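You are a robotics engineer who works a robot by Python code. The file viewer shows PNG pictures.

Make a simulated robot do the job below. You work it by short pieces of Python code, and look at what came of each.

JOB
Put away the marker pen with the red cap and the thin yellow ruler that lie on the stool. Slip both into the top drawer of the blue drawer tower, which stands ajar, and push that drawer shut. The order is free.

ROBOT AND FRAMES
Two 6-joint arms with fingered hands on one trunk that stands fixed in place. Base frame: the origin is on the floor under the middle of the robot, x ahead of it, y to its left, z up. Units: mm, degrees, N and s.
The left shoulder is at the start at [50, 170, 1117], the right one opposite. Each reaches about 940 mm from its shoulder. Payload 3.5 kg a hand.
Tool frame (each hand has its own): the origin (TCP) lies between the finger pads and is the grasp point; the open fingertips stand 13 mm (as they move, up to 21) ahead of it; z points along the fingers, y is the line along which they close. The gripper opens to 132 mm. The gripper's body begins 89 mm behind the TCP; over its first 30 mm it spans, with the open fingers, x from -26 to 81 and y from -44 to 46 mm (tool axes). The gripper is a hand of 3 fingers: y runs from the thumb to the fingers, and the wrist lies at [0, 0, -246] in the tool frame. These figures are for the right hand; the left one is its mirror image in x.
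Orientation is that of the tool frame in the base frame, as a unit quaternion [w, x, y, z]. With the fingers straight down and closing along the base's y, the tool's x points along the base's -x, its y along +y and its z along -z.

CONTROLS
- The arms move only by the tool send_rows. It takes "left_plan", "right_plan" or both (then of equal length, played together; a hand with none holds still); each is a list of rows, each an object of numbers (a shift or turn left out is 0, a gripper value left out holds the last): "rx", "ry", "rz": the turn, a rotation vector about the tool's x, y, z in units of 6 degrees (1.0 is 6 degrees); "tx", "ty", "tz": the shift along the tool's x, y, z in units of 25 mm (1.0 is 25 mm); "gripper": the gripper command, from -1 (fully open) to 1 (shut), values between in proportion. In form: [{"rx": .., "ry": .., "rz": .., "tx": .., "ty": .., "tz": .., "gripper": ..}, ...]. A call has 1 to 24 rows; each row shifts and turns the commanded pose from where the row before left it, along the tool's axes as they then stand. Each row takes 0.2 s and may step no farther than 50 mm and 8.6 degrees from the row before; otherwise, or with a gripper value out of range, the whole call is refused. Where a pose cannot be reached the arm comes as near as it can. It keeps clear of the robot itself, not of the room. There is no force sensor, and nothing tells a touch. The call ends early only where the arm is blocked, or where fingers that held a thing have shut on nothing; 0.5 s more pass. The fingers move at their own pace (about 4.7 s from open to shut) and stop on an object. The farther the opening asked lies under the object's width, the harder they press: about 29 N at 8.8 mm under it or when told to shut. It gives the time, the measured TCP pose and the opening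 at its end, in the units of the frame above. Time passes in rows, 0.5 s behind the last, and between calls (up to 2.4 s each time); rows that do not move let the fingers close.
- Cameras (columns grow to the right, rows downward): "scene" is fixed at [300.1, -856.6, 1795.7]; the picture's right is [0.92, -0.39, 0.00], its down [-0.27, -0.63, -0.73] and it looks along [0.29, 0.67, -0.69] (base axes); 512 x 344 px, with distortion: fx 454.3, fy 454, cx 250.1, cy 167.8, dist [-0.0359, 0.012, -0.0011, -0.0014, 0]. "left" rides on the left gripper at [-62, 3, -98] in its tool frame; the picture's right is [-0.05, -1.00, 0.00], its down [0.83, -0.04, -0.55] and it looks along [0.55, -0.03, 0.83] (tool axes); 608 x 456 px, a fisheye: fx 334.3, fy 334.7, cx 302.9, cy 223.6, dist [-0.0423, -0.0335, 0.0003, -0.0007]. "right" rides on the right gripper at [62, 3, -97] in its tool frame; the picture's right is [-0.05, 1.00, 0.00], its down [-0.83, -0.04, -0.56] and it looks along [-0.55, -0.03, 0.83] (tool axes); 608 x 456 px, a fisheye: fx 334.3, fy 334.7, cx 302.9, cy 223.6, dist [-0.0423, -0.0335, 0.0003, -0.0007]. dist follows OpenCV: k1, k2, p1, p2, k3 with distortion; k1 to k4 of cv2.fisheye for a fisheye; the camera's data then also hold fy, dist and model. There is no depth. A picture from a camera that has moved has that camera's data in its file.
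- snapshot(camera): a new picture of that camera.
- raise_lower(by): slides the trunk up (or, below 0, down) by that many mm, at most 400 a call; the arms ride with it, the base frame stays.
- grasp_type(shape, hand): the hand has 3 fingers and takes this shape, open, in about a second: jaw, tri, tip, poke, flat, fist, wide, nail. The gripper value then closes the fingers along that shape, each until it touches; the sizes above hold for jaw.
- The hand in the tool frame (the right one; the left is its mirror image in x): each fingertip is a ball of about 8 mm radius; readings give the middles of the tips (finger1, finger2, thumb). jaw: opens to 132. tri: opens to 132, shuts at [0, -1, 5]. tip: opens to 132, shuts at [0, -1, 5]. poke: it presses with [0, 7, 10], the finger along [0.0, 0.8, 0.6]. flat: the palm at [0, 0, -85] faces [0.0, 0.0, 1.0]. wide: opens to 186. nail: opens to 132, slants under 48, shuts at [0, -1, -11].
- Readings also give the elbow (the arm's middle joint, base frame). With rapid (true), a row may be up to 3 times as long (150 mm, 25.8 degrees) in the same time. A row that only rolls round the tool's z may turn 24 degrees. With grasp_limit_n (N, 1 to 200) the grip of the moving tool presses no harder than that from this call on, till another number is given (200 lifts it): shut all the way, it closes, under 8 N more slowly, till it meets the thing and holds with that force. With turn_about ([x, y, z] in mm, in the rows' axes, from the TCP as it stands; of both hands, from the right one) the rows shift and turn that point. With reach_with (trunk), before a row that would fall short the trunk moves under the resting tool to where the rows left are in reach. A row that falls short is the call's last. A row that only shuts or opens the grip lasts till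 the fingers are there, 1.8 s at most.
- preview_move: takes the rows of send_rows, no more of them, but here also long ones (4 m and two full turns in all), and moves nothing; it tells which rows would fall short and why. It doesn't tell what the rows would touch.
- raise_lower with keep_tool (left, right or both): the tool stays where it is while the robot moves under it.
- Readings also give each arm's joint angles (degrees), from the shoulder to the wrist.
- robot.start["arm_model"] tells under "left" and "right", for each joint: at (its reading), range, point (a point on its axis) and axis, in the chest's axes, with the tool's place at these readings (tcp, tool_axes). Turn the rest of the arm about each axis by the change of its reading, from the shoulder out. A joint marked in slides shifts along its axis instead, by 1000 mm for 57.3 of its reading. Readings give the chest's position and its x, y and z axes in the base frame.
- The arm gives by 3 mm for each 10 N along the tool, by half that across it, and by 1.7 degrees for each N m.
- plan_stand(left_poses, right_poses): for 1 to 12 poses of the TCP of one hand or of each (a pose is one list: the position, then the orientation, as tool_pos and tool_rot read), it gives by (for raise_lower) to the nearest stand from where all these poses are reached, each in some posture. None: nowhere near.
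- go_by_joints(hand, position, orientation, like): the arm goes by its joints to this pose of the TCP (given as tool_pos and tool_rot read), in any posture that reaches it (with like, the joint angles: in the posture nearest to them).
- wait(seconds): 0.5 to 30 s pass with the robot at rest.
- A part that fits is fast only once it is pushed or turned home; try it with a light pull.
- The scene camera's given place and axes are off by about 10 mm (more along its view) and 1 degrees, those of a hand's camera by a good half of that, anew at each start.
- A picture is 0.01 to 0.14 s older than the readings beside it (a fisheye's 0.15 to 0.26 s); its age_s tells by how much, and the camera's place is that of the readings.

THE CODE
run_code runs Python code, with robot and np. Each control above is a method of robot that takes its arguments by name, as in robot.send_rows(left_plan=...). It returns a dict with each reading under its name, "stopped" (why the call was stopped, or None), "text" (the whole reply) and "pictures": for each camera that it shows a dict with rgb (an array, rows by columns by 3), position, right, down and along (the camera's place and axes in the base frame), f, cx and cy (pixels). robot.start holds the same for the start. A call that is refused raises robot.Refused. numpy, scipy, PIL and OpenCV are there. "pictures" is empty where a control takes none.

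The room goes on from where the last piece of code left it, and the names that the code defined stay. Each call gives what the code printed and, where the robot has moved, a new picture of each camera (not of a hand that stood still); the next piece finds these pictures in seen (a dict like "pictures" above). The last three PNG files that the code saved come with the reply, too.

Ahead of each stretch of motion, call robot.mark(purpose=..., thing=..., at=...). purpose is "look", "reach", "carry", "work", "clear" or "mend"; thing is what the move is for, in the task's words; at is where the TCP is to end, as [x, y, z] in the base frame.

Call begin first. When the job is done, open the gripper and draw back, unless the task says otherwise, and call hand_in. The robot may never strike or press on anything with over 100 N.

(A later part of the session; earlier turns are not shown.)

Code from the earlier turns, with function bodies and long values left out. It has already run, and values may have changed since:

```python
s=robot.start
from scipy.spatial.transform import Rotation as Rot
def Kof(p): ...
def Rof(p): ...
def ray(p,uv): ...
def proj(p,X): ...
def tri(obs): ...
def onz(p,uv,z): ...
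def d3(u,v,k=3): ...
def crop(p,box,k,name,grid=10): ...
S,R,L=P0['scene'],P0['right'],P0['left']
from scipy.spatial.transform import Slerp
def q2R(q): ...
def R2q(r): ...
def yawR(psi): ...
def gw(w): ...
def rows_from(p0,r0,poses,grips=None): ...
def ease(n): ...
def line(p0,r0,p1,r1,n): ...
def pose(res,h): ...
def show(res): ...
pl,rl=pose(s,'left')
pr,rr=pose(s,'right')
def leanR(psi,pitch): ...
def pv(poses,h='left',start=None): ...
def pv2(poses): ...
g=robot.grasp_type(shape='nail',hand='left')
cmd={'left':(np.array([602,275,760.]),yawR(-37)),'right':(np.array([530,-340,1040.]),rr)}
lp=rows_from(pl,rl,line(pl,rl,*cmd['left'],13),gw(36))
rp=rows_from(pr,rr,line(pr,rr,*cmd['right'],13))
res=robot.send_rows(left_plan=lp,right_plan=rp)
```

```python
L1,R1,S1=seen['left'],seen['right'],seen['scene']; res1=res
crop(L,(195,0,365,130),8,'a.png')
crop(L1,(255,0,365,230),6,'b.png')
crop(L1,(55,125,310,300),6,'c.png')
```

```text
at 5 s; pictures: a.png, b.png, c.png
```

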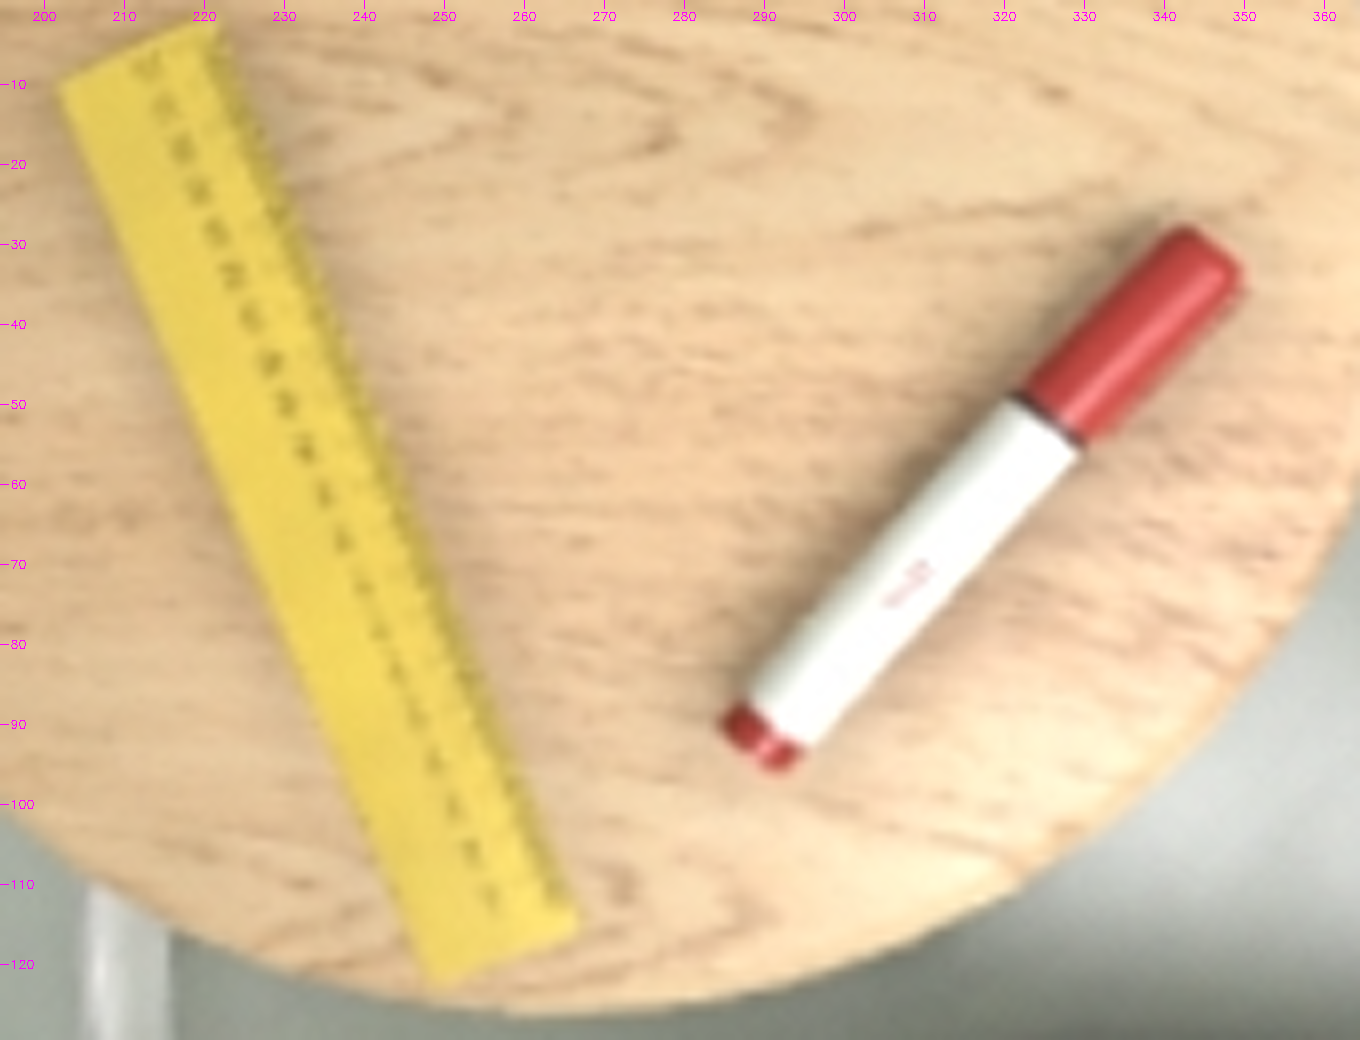

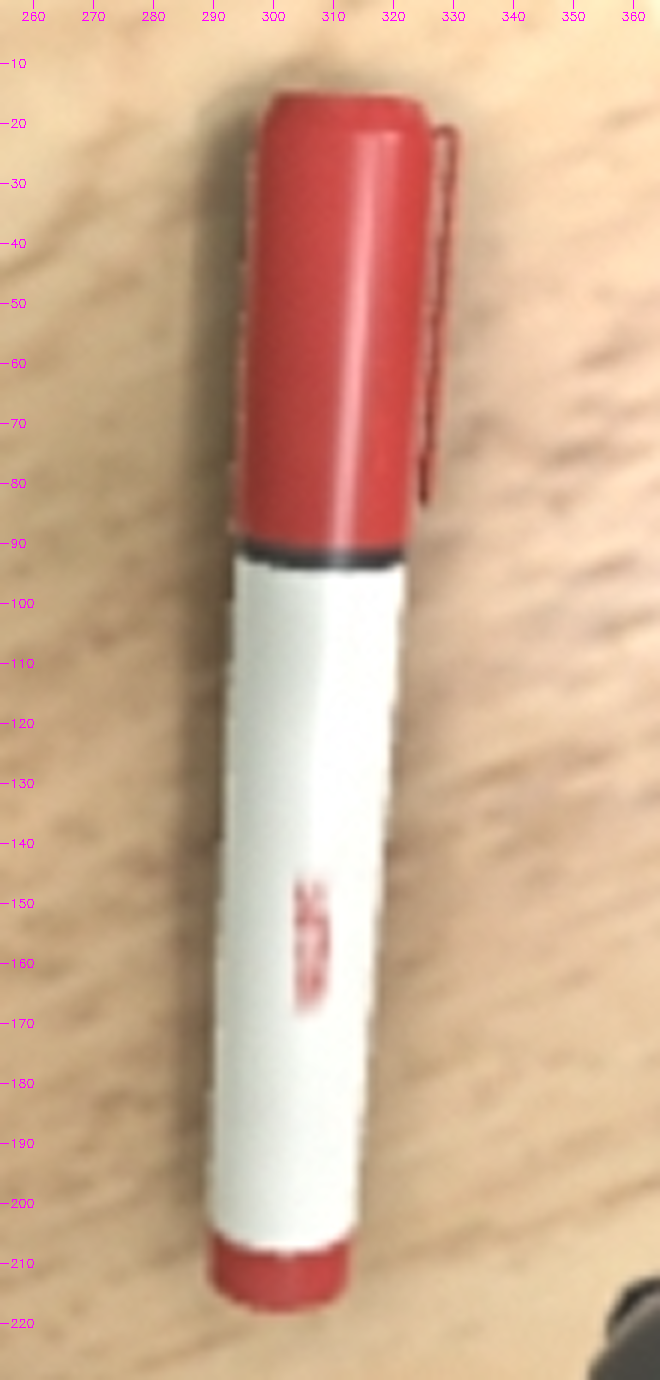

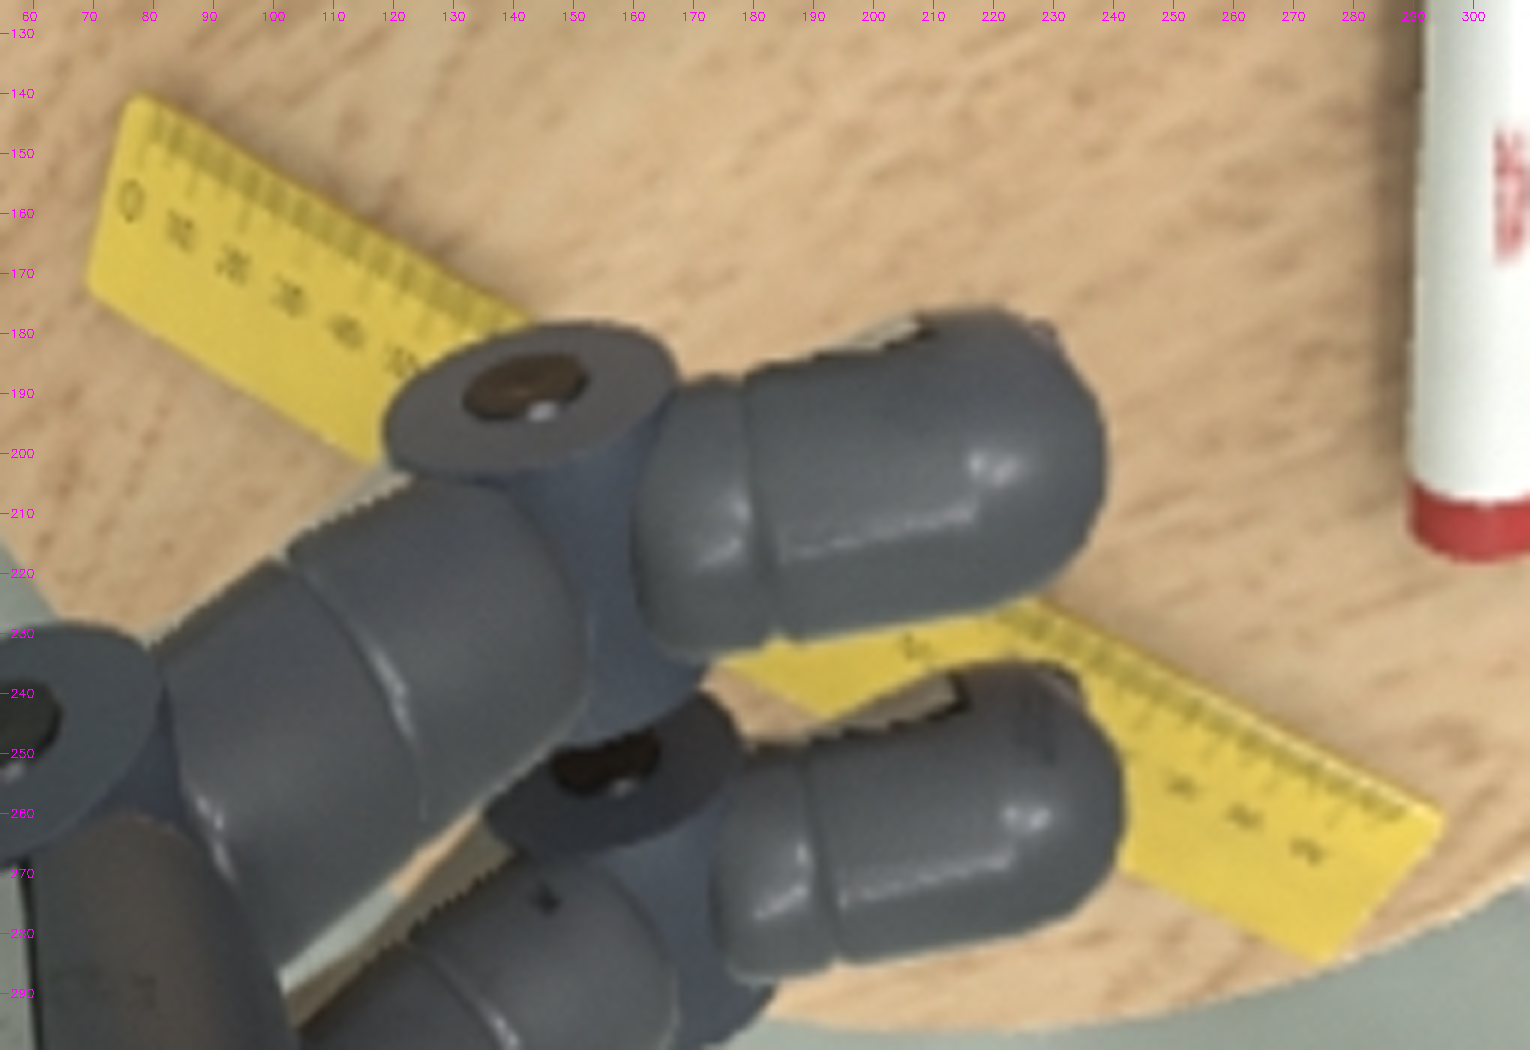

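```python
from scipy.optimize import least_squares
def cp(box,k): return lambda X,Y:(box[0]+(X+.5)/k-.5,box[1]+(Y+.5)/k-.5)
a=cp((195,0),8);b=cp((255,0),6);c=cp((55,125),6);rc=cp((380,10),5)
pics={'L':('left',L,pose(s,'left')),'L1':('left',L1,pose(res1,'left')),'R':('right',R,pose(s,'right')),'R1':('right',R1,pose(res1,'right')),'S':('scene',S,None)}
obs={
'r_far_a':{'L':a(214,15),'L1':c(133,88),'R':rc(1012,641)},
'r_far_b':{'L':a(56,85),'L1':c(82,291),'R':rc(1050,631)},
'r_near_a':{'L':a(585,928),'L1':c(1447,818),'R':rc(934,186)},
'r_near_b':{'L':a(435,988),'L1':c(1326,966),'R':rc(972,181)},
'logo':{'L':a(907,585),'L1':b(311,945),'R':rc(873,331)},
'joint':{'L':a(1050,419),'L1':b(321,556),'R':rc(820,393),'S':d3(623,521)},
'tail':{'L':a(777,724),'L1':b(282,1228),'R':rc(899,266),'S':d3(558,509)},
'tow_fr':{'S':d3(1003,712),'R':d3(600,782)},
'tow_br':{'S':d3(1374,579),'R':d3(770,1245)},
'tow_bl':{'S':d3(1132,342),'R':d3(1358,1190)},
'dr_fr':{'S':(277,256),'R':(184,107)},
}
known=[('L1',[-12.1,24.7,-11.4],(214,201)),('L1',[11.8,25.1,-11.5],(220,257)),('L1',[-0.1,-27.1,-11.5],(375,238))]
def corr(p,e):
    q=dict(p);M=Rof(p);M2=M@Rot.from_rotvec(np.radians(e[3:])).as_matrix()
    q['position']=p['position']+M@e[:3];q['right'],q['down'],q['along']=M2.T;return q
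def bundle():
    names=list(obs);cams=['left','right','scene']
    X0=np.concatenate([np.zeros(18)]+[tri([(pics[k][1],uv) for k,uv in obs[n].items()])[0] for n in names])
    sig=np.array([3.5]*3+[.4]*3+[3.5]*3+[.4]*3+[6,6,12]+[.7]*3)
    def f(x):
        E={cm:x[6*i:6*i+6] for i,cm in enumerate(cams)}
        Q={k:corr(v[1],E[v[0]]) for k,v in pics.items()}
        r=[x[:18]/sig]
        for i,n in enumerate(names):
            for k,uv in obs[n].items(): r.append((proj(Q[k],x[18+3*i:21+3*i])[0]-uv)/0.6)
        for k,X,uv in known:
            p,rt=pics[k][2]; r.append((proj(Q[k],p+rt.apply(X))[0]-uv)/2.5)
        return np.concatenate(r)
    o=least_squares(f,X0,loss='soft_l1',diff_step=None,x_scale=1.0)
    sd=np.sqrt(np.diag(np.linalg.inv(o.jac.T@o.jac)))
    E={cm:o.x[6*i:6*i+6] for i,cm in enumerate(cams)}
    print('cost',o.cost,{k:v.round(2) for k,v in E.items()})
    pts={n:o.x[18+3*i:21+3*i] for i,n in enumerate(names)}
    for i,n in enumerate(names): print(n,pts[n].round(1),sd[18+3*i:21+3*i].round(1))
    return E,pts
for k,X,uv in known:
    p,rt=pics[k][2]; print(proj(pics[k][1],p+rt.apply(X)),uv)
E,pts=bundle()
for n in obs:
    if 'L1' in obs[n]: print(n,tri([(L,obs[n]['L']),(L1,obs[n]['L1'])]))
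```

```text
[[223.2904358  202.38372453]] (214, 201)
[[228.03475192 262.81753373]] (220, 257)
[[385.37190279 241.38297916]] (375, 238)
cost 9.522000299336716 {'left': array([ 2.52,  1.1 , -0.76, -0.06,  0.35,  0.17]), 'right': array([-3.67,  2.67,  4.21,  0.05, -0.13,  0.07]), 'scene': array([-3.47, -0.41,  2.26, -0.68,  0.24, -0.73])}
r_far_a [701.3 418.3 650.7] [1.4 2.1 2.4]
r_far_b [688.9 449.  652.8] [1.5 2.2 2.3]
r_near_a [507.3 341.2 650. ] [1.5 1.7 2.7]
r_near_b [494.4 371.5 650.6] [1.6 1.9 2.6]
logo [583.1 280.6 665.5] [1.1 1.2 2.9]
joint [616.2 257.  658.9] [0.9 1.1 3. ]
tail [552.6 304.7 657.8] [1.2 1.4 2.7]
tow_fr [ 778.1 -292.4  876.6] [5.  3.9 6.8]
tow_br [1174.6 -294.5  878.7] [10.8  4.9  8.1]
tow_bl [1174.6  100.1  876.1] [12.8  8.9  8.6]
dr_fr [ 619.7 -279.1  860.2] [3.4 3.6 6.3]
r_far_a (array([703.8, 424.8, 646.8]), [1.7, 1.7])
r_far_b (array([691.1, 456. , 648.7]), [1.4, 1.4])
r_near_a (array([505.9, 347.7, 641.9]), [0.4, 0.4])
r_near_b (array([493. , 378.5, 643.4]), [0.2, 0.2])
logo (array([581.2, 286.8, 649.5]), [0.5, 0.5])
joint (array([616.5, 261.4, 642.2]), [0.3, 0.3])
tail (array([551.5, 310.6, 647.7]), [0.3, 0.3])
at 5 s; pictures: none, as the robot has not moved
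```

```python
L1c=corr(L1,E['left']);Lc=corr(L,E['left'])
zc=658
e=[(b(234,575),b(406,575)),(b(208,1200),b(357,1200)),(b(260,140),b(433,145))]
for u,v in e:
    A,B=onz(L1c,u,zc),onz(L1c,v,zc);print(((A+B)/2).round(1),np.linalg.norm(A-B).round(1))
capend=onz(L1c,b(346,100),zc);tail=onz(L1c,b(279,1280),zc)
print(capend,tail,(capend+tail)/2,np.degrees(np.arctan2(*(capend-tail)[[1,0]])),np.linalg.norm(capend-tail))
print(onz(Lc,a(1218,247),zc),onz(Lc,a(748,752),zc))
```

```text
[614.4 258.3 658. ] 17.4
[555.8 302.5 658. ] 17.3
[651.3 230.4 658. ] 16.8
[655.08500534 227.95912716 658.        ] [547.04849572 308.92649528 658.        ] [601.06675053 268.44281122 658.        ] -36.84952248575422 135.00963710433354
[654.96007571 227.59728169 658.        ] [546.77608091 309.83331096 658.        ]
at 5 s; pictures: none, as the robot has not moved
```

```python
def go(poses,grips=None,h='left',**kw):
    r=robot.send_rows(**{h+'_plan':rows_from(*cmd[h],poses,grips)},**kw)
    cmd[h]=(np.array(poses[-1][0],float),poses[-1][1]); show(r)
    print('meas-cmd',(pose(r,h)[0]-cmd[h][0]).round(1)); return r
robot.mark(purpose='reach',thing='marker pen with the red cap',at=[602,269,648])
res=go(line(*cmd['left'],[602,269,662],yawR(-37),6),gw(30))
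```

```text
stopped None t 6.4
left [601.6 270.3 663.3] rot [ -0.3  -0.1 -37.1] w 29.2 [[-12.6, 21.5, -10.7], [12.0, 22.6, -10.8], [-0.1, -23.8, -12.1]] [10.4, 69.7, 0.0, 10.1, 0.3, -69.6, 42.4]
right [ 528.7 -342.3 1041.7] rot [0.  0.1 0. ] w 132.2 [[11.5, 73.7, 5.0], [-12.1, 73.8, 6.1], [-0.1, -75.5, 4.6]] [19.7, 108.8, 0.0, 6.7, 0.0, -108.8, -109.7]
chest [0.1, 0.7, 1115.8]
meas-cmd [-0.4  1.3  1.3]
at 6 s; pictures: scene, left
```

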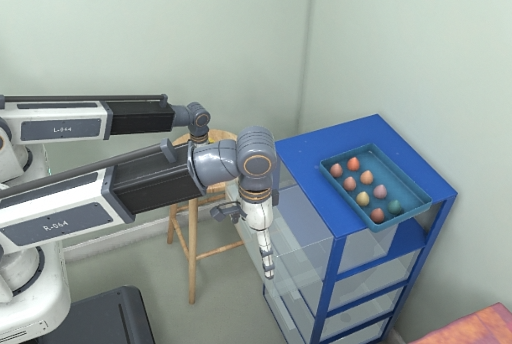

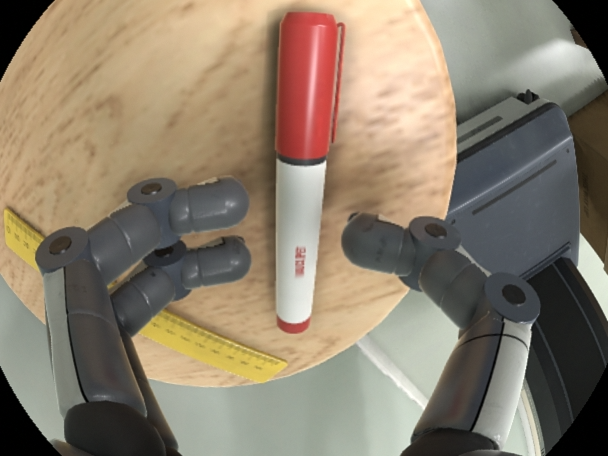

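```python
L2=seen['left'];res2=res
crop(L2,(200,140,400,400),5,'a.png')
crop(L2,(0,190,80,280),8,'b.png')
L2c=corr(L2,E['left'])
for n in ['r_far_a','r_far_b','r_near_a','r_near_b','logo','joint','tail']: print(n,proj(L2c,pts[n]).round(1))
```

```text
r_far_a [[2.000e-01 2.088e+02]]
r_far_b [[  1.2 246.5]]
r_near_a [[287.1 366.5]]
r_near_b [[262.4 387. ]]
logo [[298.  265.2]]
joint [[300.4 156. ]]
tail [[292.7 316.8]]
at 6 s; pictures: a.png, b.png
```

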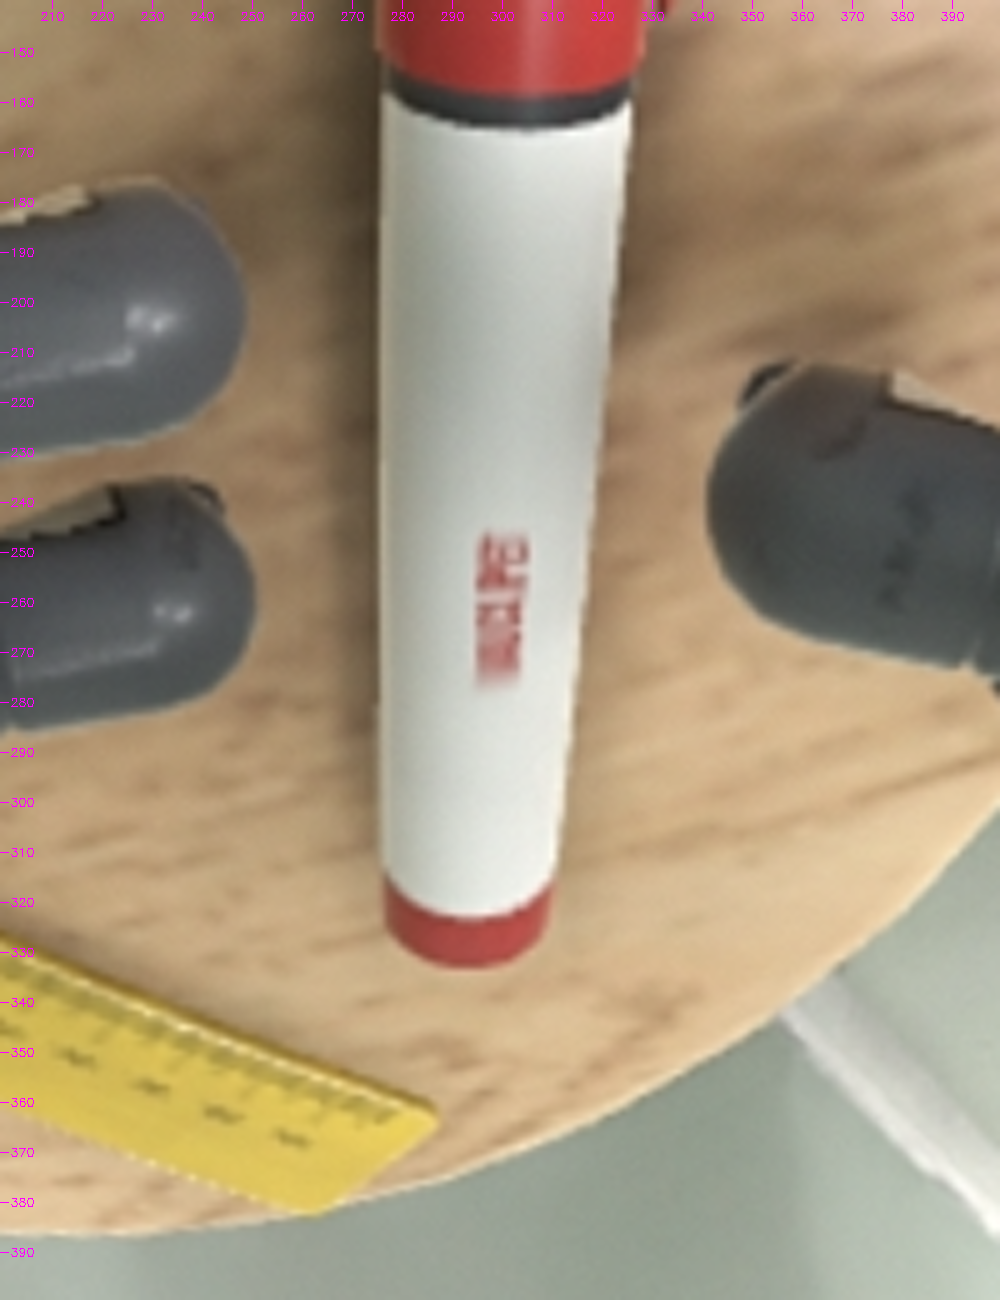

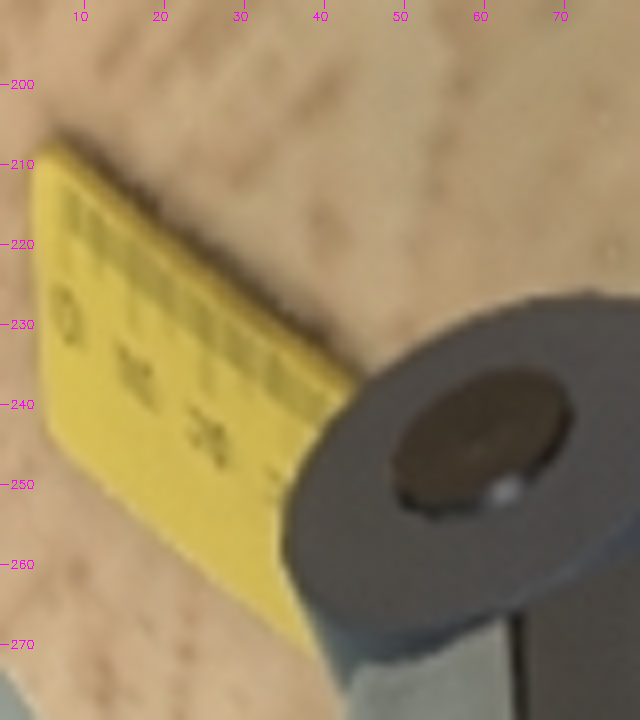

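```python
a2=cp((200,140),5);b2=cp((0,190),8)
pics['L2']=('left',L2,pose(res2,'left'))
obs['r_far_a']['L2']=b2(32,146);obs['r_far_a']['L1']=c(129,93);obs['r_far_b']['L2']=b2(46,437)
obs['r_near_a']['L2']=a2(441,1118);obs['r_near_b']['L2']=a2(316,1222)
obs['logo']['L2']=a2(502,610)
obs['joint']['L2']=a2(527,113);obs['joint']['L1']=b(334,560);obs['tail']['L2']=a2(476,917);obs['tail']['L1']=b(288,1251)
for n in('joint','tail'):
    obs[n].pop('R');obs[n].pop('S');obs[n].pop('L')
E,pts=bundle()
print(np.linalg.norm(pts['r_far_a']-pts['r_near_a']),np.linalg.norm(pts['r_far_a']-pts['r_far_b']),np.linalg.norm(pts['r_near_a']-pts['r_near_b']))
L2c=corr(L2,E['left'])
for u,v in [(a2(384,110),a2(630,110)),(a2(382,860),a2(559,860))]:
    A,B=onz(L2c,u,655),onz(L2c,v,655);print(((A+B)/2).round(1),np.linalg.norm(A-B).round(1), pose(res2,'left')[1].inv().apply((A+B)/2-pose(res2,'left')[0]).round(1))
```

```text
cost 17.67326952757901 {'left': array([ 2.1 ,  0.54, -2.78, -0.19,  0.46,  0.01]), 'right': array([-4.99,  0.33,  2.92, -0.08, -0.15,  0.09]), 'scene': array([-1.91, -2.14, -0.39, -0.41, -0.04,  0.16])}
r_far_a [701.4 421.  647.8] [1.5 1.9 1.9]
r_far_b [689.1 452.5 648.7] [1.6 2.2 2.1]
r_near_a [505.7 341.8 647.5] [1.4 1.3 1.9]
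r_near_b [492.8 372.6 648.5] [1.5 1.5 1.9]
logo [582.4 280.6 662.7] [1.1 0.9 1.8]
joint [617.2 255.  667. ] [1.1 0.8 2.4]
tail [551.6 304.3 661.7] [1.3 1.  1.9]
tow_fr [ 770.2 -290.4  883.9] [5.4 4.2 7.1]
tow_br [1165.6 -294.9  882.3] [11.3  4.9  7.7]
tow_bl [1169.9   98.1  879.1] [15.5  9.9  9. ]
dr_fr [ 615.6 -276.7  869.4] [3.3 4.1 8. ]
211.0601974827839 33.85166288619633 33.36884414773406
[613.8 258.6 655. ] 17.1 [-16.7  -1.9   8.4]
[552.3 304.4 655. ] 17.1 [59.9 -2.4  8.1]
at 6 s; pictures: none, as the robot has not moved
```

```python
robot.mark(purpose='reach',thing='marker pen with the red cap',at=[601.5,268.3,642])
r_=yawR(-37)
res=go([([601.5,268.3,z],r_) for z in (655,649,645,642)])
```

```text
stopped None t 7.4
left [600.4 268.1 645.4] rot [ -0.2  -0.2 -37.1] w 29.3 [[-12.6, 21.5, -10.7], [12.0, 22.6, -10.8], [-0.1, -23.8, -12.1]] [10.3, 68.1, 0.0, 10.4, 0.3, -68.0, 42.5]
right [ 528.6 -342.3 1041.8] rot [0.  0.1 0. ] w 132.2 [[11.5, 73.7, 5.0], [-12.1, 73.8, 6.1], [-0.1, -75.5, 4.6]] [19.7, 108.8, 0.0, 6.7, 0.0, -108.8, -109.7]
chest [-0.1, 0.6, 1115.9]
meas-cmd [-1.1 -0.2  3.4]
at 7 s; pictures: scene, left
```

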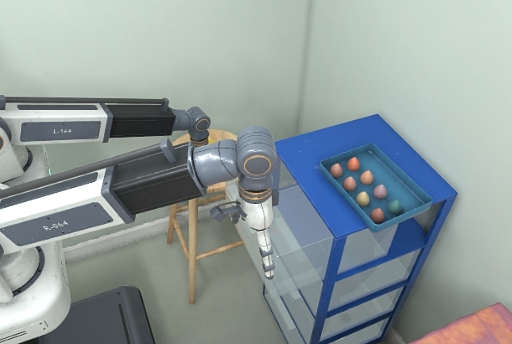

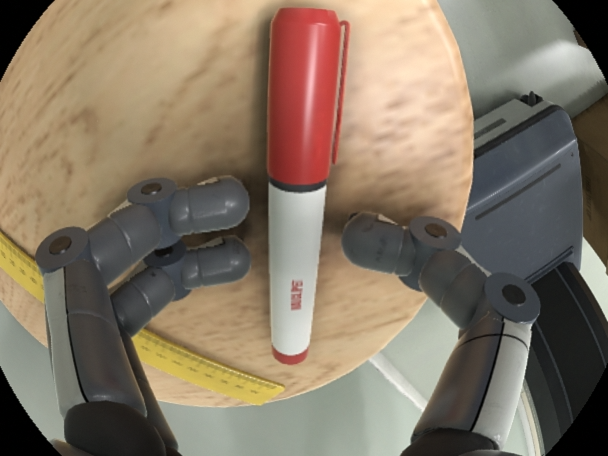

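```python
res=go([cmd['left']],1.0,grasp_limit_n=5)
```

```text
stopped None t 8.9
left [600.2 268.6 645.1] rot [ -0.1  -0.2 -37. ] w 14.4 [[-12.0, 13.0, -11.2], [11.9, 14.3, -11.7], [0.2, -17.1, -12.7]] [10.3, 68.1, 0.0, 10.4, 0.3, -67.9, 42.5]
right [ 528.5 -342.4 1041.8] rot [0.  0.1 0. ] w 132.2 [[11.5, 73.7, 5.0], [-12.1, 73.8, 6.1], [-0.1, -75.5, 4.6]] [19.7, 108.8, 0.0, 6.7, 0.0, -108.8, -109.7]
chest [-0.1, 0.6, 1115.8]
meas-cmd [-1.3  0.3  3.1]
at 9 s; pictures: scene, left
```

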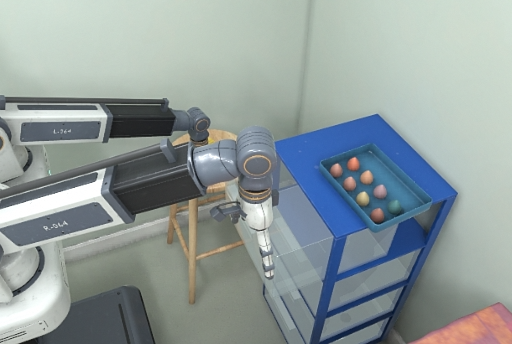

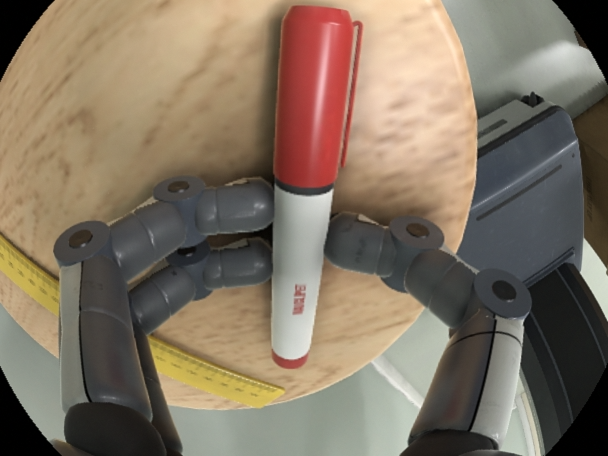

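```python
robot.mark(purpose='carry',thing='marker pen with the red cap',at=[601.5,268.3,700])
res=go([([601.5,268.3,z],r_) for z in (650,658,666,674,686,700)])
```

```text
stopped None t 10.6
left [599.5 267.9 701.7] rot [ -0.2  -0.2 -37. ] w 12.4 [[-11.9, 12.9, -10.7], [12.0, 14.4, -11.1], [0.4, -16.9, -12.0]] [10.3, 73.2, 0.0, 9.3, 0.3, -73.1, 42.6]
right [ 528.5 -342.4 1042.4] rot [0.  0.1 0. ] w 132.2 [[11.5, 73.7, 5.0], [-12.1, 73.8, 6.1], [-0.1, -75.5, 4.6]] [19.7, 108.9, 0.0, 6.7, 0.0, -108.9, -109.7]
chest [0.1, 0.7, 1115.8]
meas-cmd [-2.  -0.4  1.7]
at 11 s; pictures: scene, left
```

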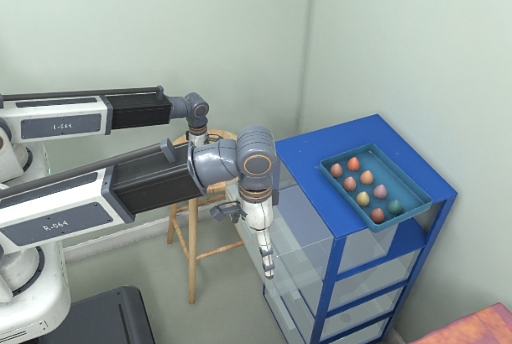

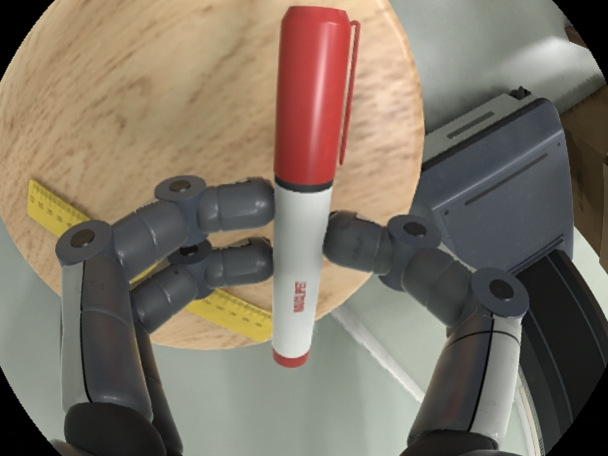

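```python
def bez(ctrl,r0,r1,n):
    ctrl=np.array(ctrl,float);t=np.linspace(0,1,400)
    from math import comb
    k=len(ctrl)-1;C=sum(comb(k,i)*((1-t)**(k-i)*t**i)[:,None]*ctrl[i] for i in range(k+1))
    sl_=np.r_[0,np.cumsum(np.linalg.norm(np.diff(C,axis=0),axis=1))];sl_/=sl_[-1]
    sl=Slerp([0,1],Rot.concatenate([r0,r1]))
    return [(np.array([np.interp(e,sl_,C[:,j]) for j in range(3)]),sl(min(e,1))) for e in ease(n)]
p0,r0=cmd['left']
path=bez([p0,[605,265,930],[660,180,965],[695,-10,925]],r0,leanR(-90,0),16)
for p,r in path: print(p.round(0))
print(robot.preview_move(left_plan=rows_from(p0,r0,path))['text'])
robot.mark(purpose='carry',thing='marker pen with the red cap',at=[695,-10,925])
res=go(path)
```

```text
[602. 268. 717.]
[603. 267. 739.]
[604. 265. 764.]
[607. 261. 793.]
[610. 254. 824.]
[616. 244. 855.]
[624. 227. 885.]
[634. 204. 910.]
[646. 175. 927.]
[657. 143. 936.]
[667. 111. 939.]
[675.  80. 938.]
[682.  52. 936.]
[688.  27. 932.]
[692.   6. 928.]
[695. -10. 925.]
every row is in reach
left fingertips at the last pose, as now bent (base frame): [[706.0, -22.0, 938.0], [707.0, 2.0, 938.0], [676.0, -10.0, 939.0]]
stopped None t 14.4
left [693.1 -10.  926. ] rot [ -0.3  -0.4 -90. ] w 12.3 [[-11.9, 12.9, -10.7], [11.6, 13.2, -10.5], [0.4, -16.9, -12.0]] [-15.5, 94.9, 0.0, 14.3, 0.3, -94.7, 15.6]
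right [ 528.7 -342.5 1041.9] rot [0.  0.1 0. ] w 132.2 [[11.5, 73.7, 5.0], [-12.1, 73.8, 6.1], [-0.1, -75.5, 4.6]] [19.7, 108.8, 0.0, 6.7, 0.0, -108.9, -109.7]
chest [0.9, -0.4, 1116.4]
meas-cmd [-1.9  0.   1. ]
at 14 s; pictures: scene, left
```

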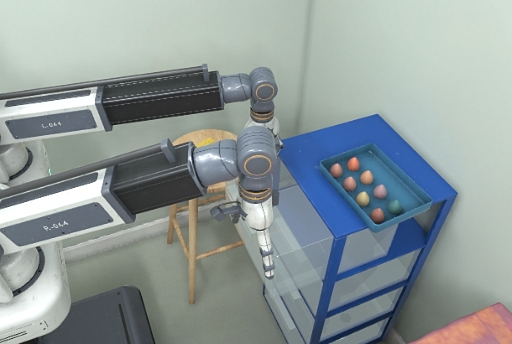

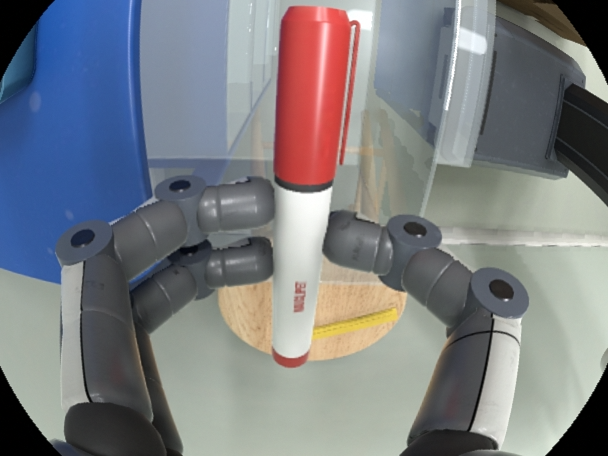

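```python
L3=seen['left'];S3=seen['scene'];res3=res
R3=robot.snapshot(camera='right')['pictures']['right']
crop(L3,(110,0,510,310),4,'a.png',20)
crop(R3,(310,90,608,360),5,'b.png',20)
crop(S3,(130,50,330,200),7,'c.png',20)
```

```text
at 14 s; pictures: a.png, b.png, c.png
```

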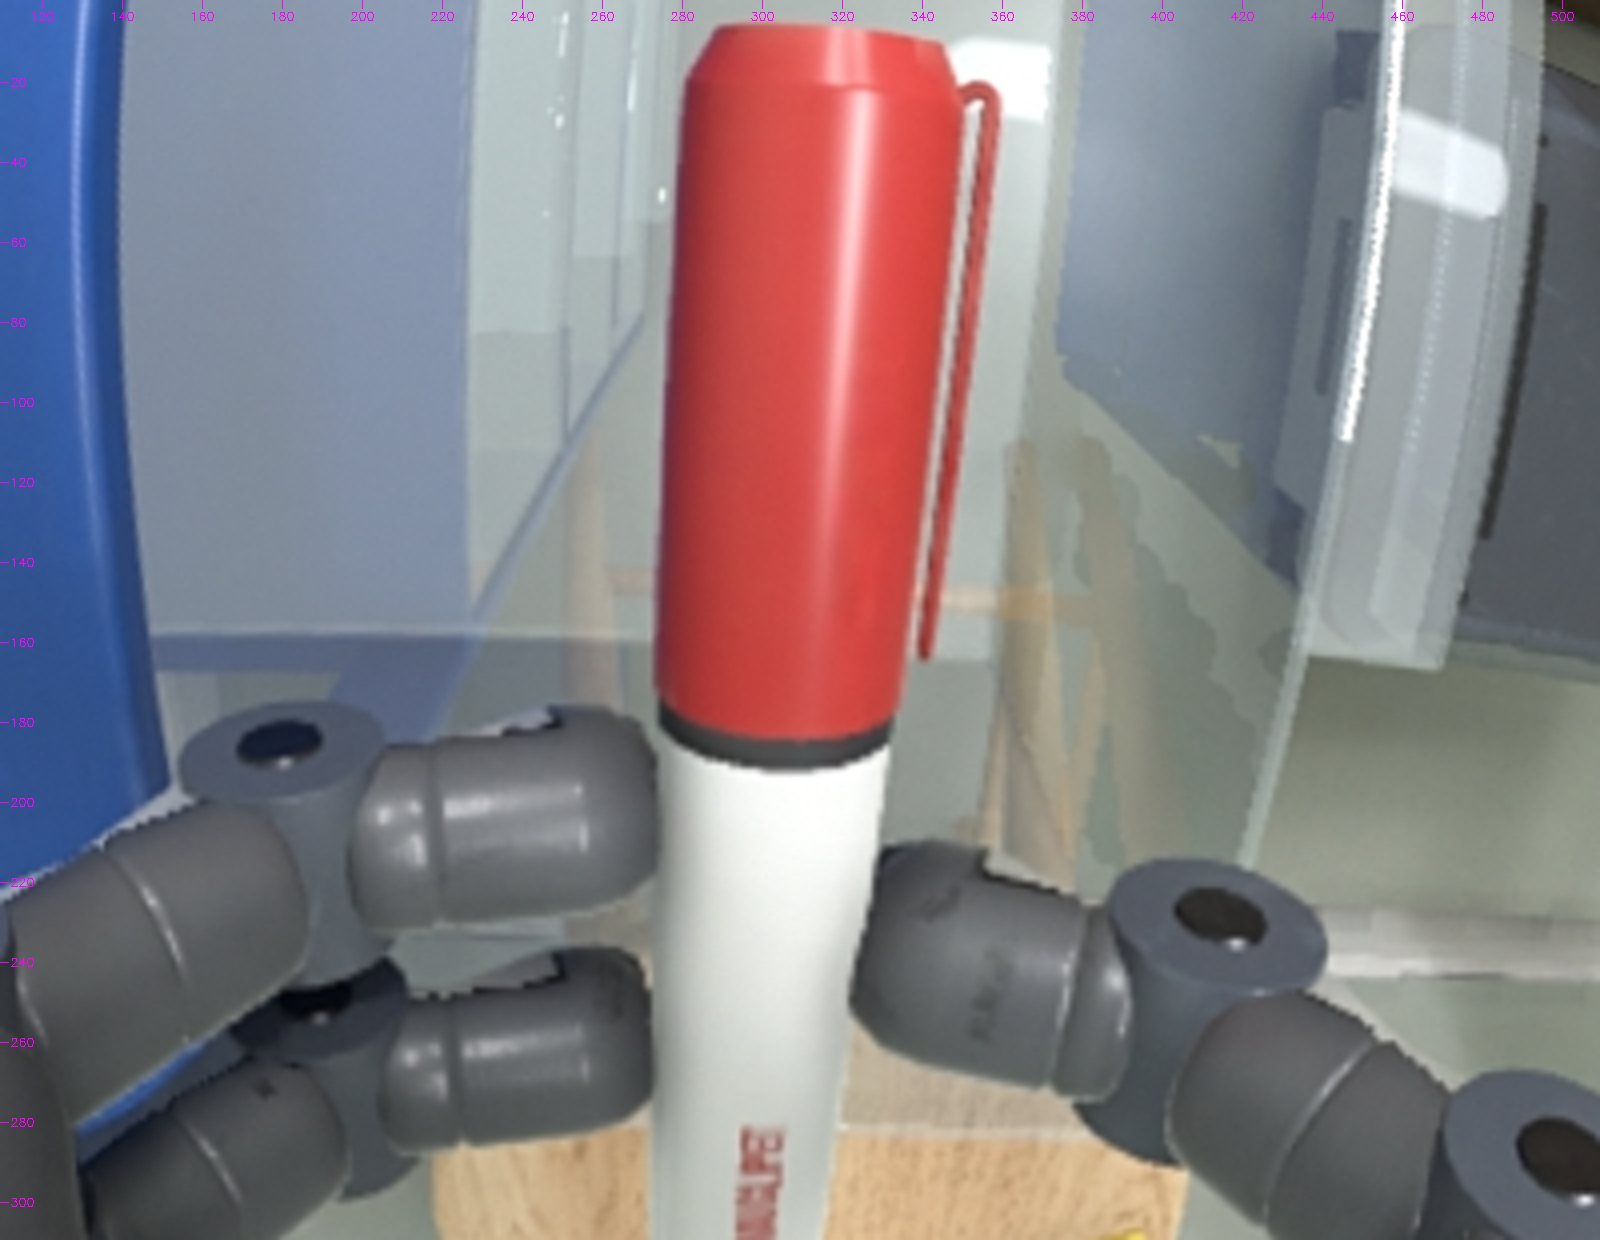

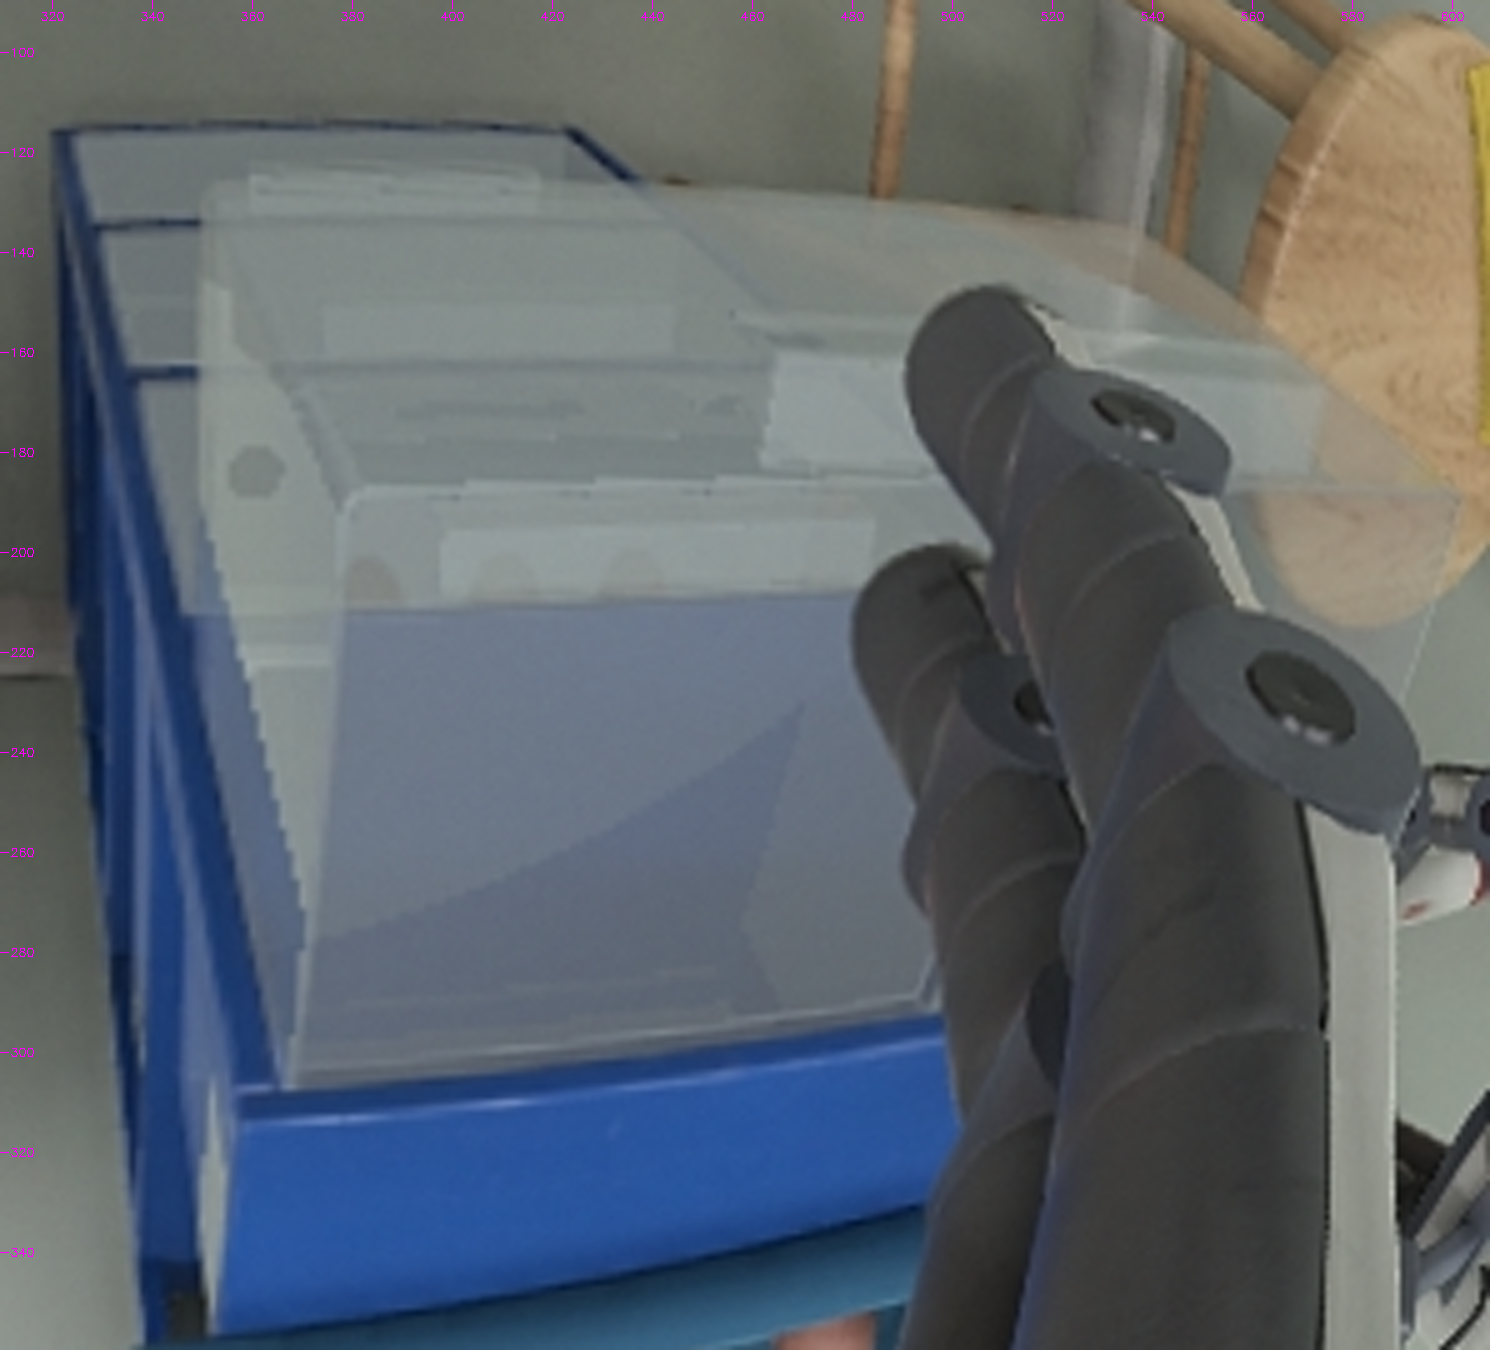

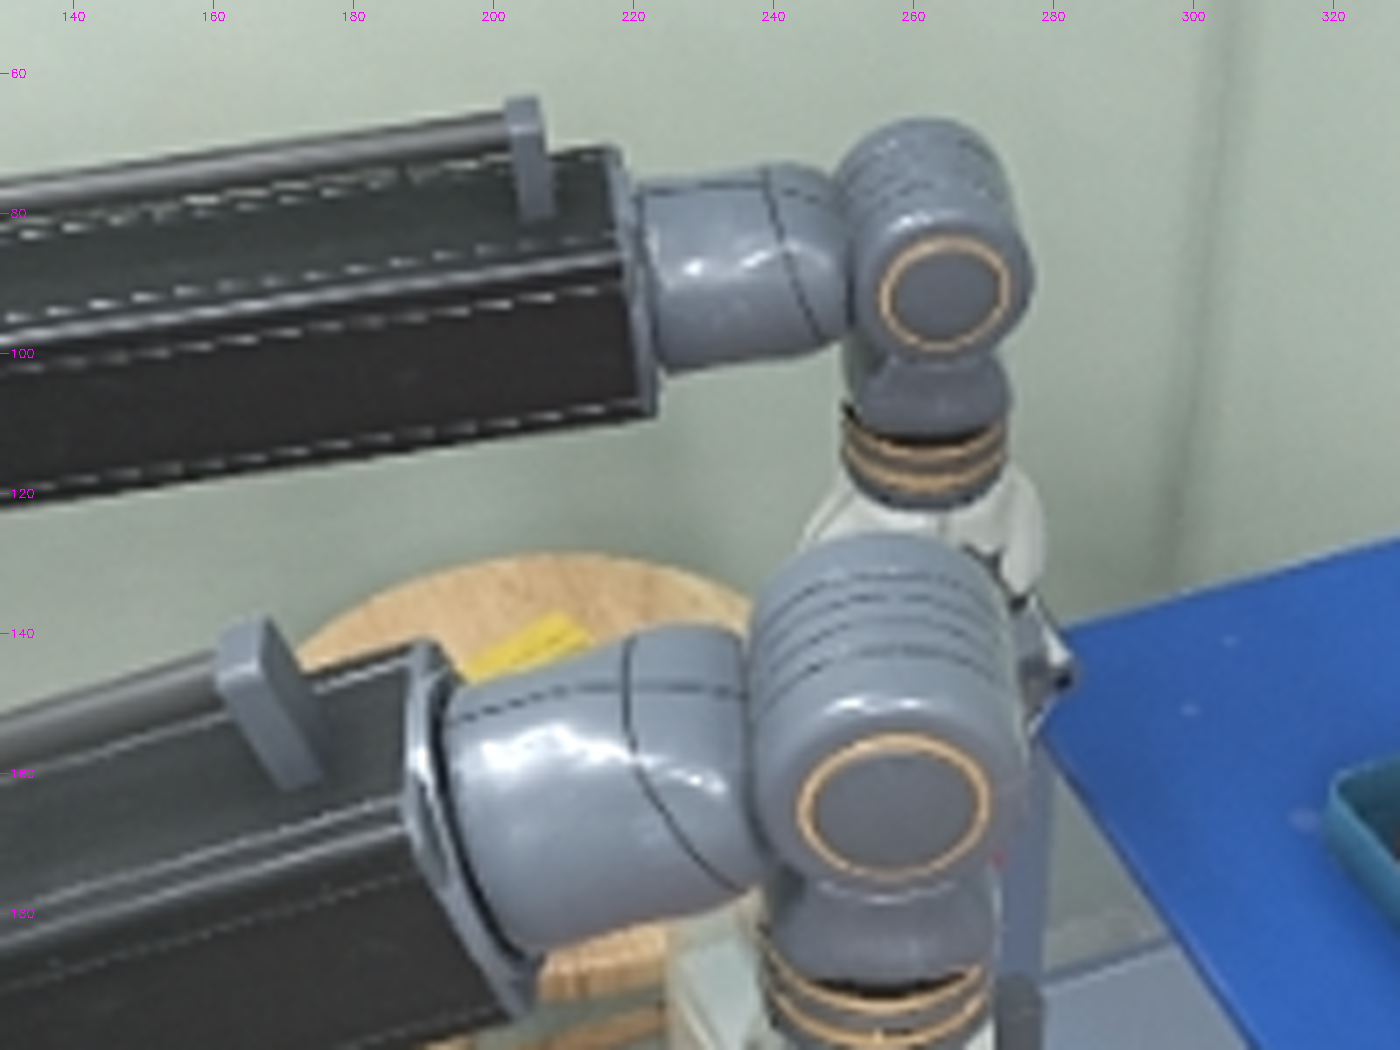

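```python
a3=cp((110,0),4);b3=cp((310,90),5)
pics['L3']=('left',L3,pose(res3,'left'));pics['R1']=('right',R3,pose(res3,'right'))
obs['dr_fr']['R1']=b3(345,495);obs['tow_fr']['R1']=b3(238,1120)
obs['dr_fl']={'R':rc(838,500),'R1':b3(1461,492),'S':(224.5,163)}
obs['dr_br']={'R':(230.5,72.5),'R1':b3(205,184),'S':(272,297)}
obs['h_l']={'L3':a3(1443,668),'R':rc(519,315)}
obs['h_r']={'R':(284,65),'R1':b3(775,352),'S':(251.5,233)}
obs['tow_floor_l']={'R1':b3(575,127),'S':(263,294)}
E,pts=bundle()
L3c=corr(L3,E['left']);p3,r3=pose(res3,'left')
print('tower edge',[onz(L3c,a3(*q),z).round(1) for q,z in [((80,100),881),((130,770),881),((121,100),868),((168,780),868)]])
print('front inner',[onz(L3c,a3(*q),866).round(1) for q in [(1375,60),(1290,640),(1238,850)]])
print('left wall top',onz(L3c,a3(1000,1125),866).round(1))
for z in (670,680,690): print('left wall bottom',onz(L3c,a3(550,630),z).round(1),'front bottom',onz(L3c,a3(1028,380),z).round(1),'shelf edge',onz(L3c,a3(467,400),z).round(1))
def ontoolx(pc,pose_,uv,x):
    o,d=ray(pc,uv);o=pose_[1].inv().apply(o-pose_[0]);d=pose_[1].inv().apply(d);return (o+d*(x-o[0])/d[0]).round(1)
print('knuckles',ontoolx(L3c,(p3,r3),(83,238),-22),ontoolx(L3c,(p3,r3),(56,250),-21),ontoolx(L3c,(p3,r3),(502,290),-10),ontoolx(L3c,(p3,r3),(529,297),-9))
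print('distal',ontoolx(L3c,(p3,r3),(180,186),-21),ontoolx(L3c,(p3,r3),(415,229),-9))
```

```text
cost 25.663753425314887 {'left': array([ 2.21,  0.56, -2.54, -0.19,  0.43,  0.04]), 'right': array([-6.7 ,  1.33,  4.53,  0.06, -0.01,  0.1 ]), 'scene': array([-1.64, -0.75, -8.12, -0.73,  0.01, -0.6 ])}
r_far_a [701.3 420.9 647.7] [1.4 1.9 1.8]
r_far_b [689.  452.4 648.5] [1.5 2.2 2.1]
r_near_a [505.6 342.  647.3] [1.4 1.3 1.8]
r_near_b [492.7 372.7 648.3] [1.4 1.5 1.9]
logo [582.3 280.7 662.5] [1.  0.9 1.7]
joint [617.  255.  666.8] [1.1 0.8 2.4]
tail [551.5 304.4 661.5] [1.2 1.  1.9]
tow_fr [ 777.3 -294.9  875.4] [2.4 2.9 4.8]
tow_br [1173.7 -296.6  877.4] [6.5 3.5 6.8]
tow_bl [1170.8   97.3  877.1] [9.  5.6 7. ]
dr_fr [ 618.1 -280.5  861.1] [2.  2.7 4.4]
dr_fl [616.7  85.4 858.3] [2.  4.5 4.9]
dr_br [ 616.7 -279.9  660.2] [2.4 3.  6. ]
h_l [590.7  -7.9 857.8] [1.4 1.7 3.1]
h_r [ 591.  -190.1  856.7] [1.8 2.6 4.1]
tow_floor_l [769.4  79.1  13.6] [12.7 20.9 47.3]
tower edge [array([777.3, -82.5, 881. ]), array([778.2,   8. , 881. ]), array([778.1, -82. , 868. ]), array([779.2,  16.7, 868. ])]
front inner [array([622.3, -95.3, 866. ]), array([621.9, -12.3, 866. ]), array([621.9,  21.6, 866. ])]
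left wall top [649.7  76.9 866. ]
left wall bottom [751.2  74.4 670. ] front bottom [622.4  -7.8 670. ] shelf edge [774.3   5.6 670. ]
left wall bottom [749.7  70.3 680. ] front bottom [624.5  -9.6 680. ] shelf edge [772.1   3.5 680. ]
left wall bottom [748.2  66.2 690. ] front bottom [626.6 -11.4 690. ] shelf edge [769.9   1.3 690. ]
knuckles [-22.   52.5 -48.6] [-21.   59.8 -52.9] [-10.  -52.5 -48.1] [ -9.  -62.6 -50.8]
distal [-21.   35.4 -21. ] [ -9.  -34.2 -19.4]
at 14 s; pictures: none, as the robot has not moved
```

```python
robot.mark(purpose='carry',thing='marker pen with the red cap',at=[766,-8,684])
before=pose(res3,'left')[0]
res=robot.raise_lower(by=-90);show(res)
cmd['left']=(cmd['left'][0]+[0,0,-90],cmd['left'][1]);cmd['right']=(cmd['right'][0]+[0,0,-90],cmd['right'][1])
print(pose(res,'left')[0]-cmd['left'][0])
def inpose(wx,y,z,lean): return (np.array([wx+246*np.sin(np.radians(lean)),y,z]),leanR(-90,lean))
pen_in=[inpose(699,-9,822,0),inpose(701,-8,803,0),inpose(701,-8,781,1),inpose(702,-8,758,3.5),inpose(703,-8,736,6.5),inpose(704,-8,716,9.5),inpose(705.5,-8,698,12.3),inpose(706.5,-8,684,14)]
t=robot.preview_move(left_plan=rows_from(*cmd['left'],pen_in+[inpose(706.5,-8,658,14)]))['text'];print(t)
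if 'every row' in t and res['stopped'] is None and np.linalg.norm(pose(res,'left')[0]-cmd['left'][0])<5:
    res=go(pen_in)
```

```text
stopped None t 16.0
left [693.8  -9.3 836.3] rot [  0.3   0.  -89.9] w 12.5 [[-11.9, 12.9, -10.7], [12.0, 13.7, -10.9], [0.4, -16.9, -12.0]] [-15.6, 94.8, 0.0, 14.2, -0.1, -94.5, 15.7]
right [ 530.  -341.   953.3] rot [0.  0.1 0. ] w 132.2 [[11.5, 73.7, 5.0], [-12.1, 73.8, 6.1], [-0.1, -75.5, 4.6]] [19.7, 108.6, 0.0, 6.7, 0.0, -108.7, -109.7]
chest [0.9, -0.4, 1028.6]
[-1.2  0.7  1.3]
every row is in reach
left fingertips at the last pose, as now bent (base frame): [[775.0, -20.0, 674.0], [775.0, 4.0, 674.0], [745.0, -8.0, 667.0]]
stopped None t 18.0
left [766.3  -8.6 685.9] rot [ 11.  -11.  -89.4] w 12.5 [[-11.9, 12.9, -10.7], [12.0, 13.7, -10.9], [0.4, -16.9, -12.0]] [-15.2, 81.4, 0.0, 15.3, -3.9, -67.9, 16.4]
right [ 530. -341.  953.] rot [0.  0.1 0. ] w 132.2 [[11.5, 73.7, 5.0], [-12.1, 73.8, 6.1], [-0.1, -75.5, 4.6]] [19.7, 108.6, 0.0, 6.6, 0.0, -108.7, -109.7]
chest [1.0, -0.5, 1028.6]
meas-cmd [ 0.3 -0.6  1.9]
at 18 s; pictures: scene, right, left
```

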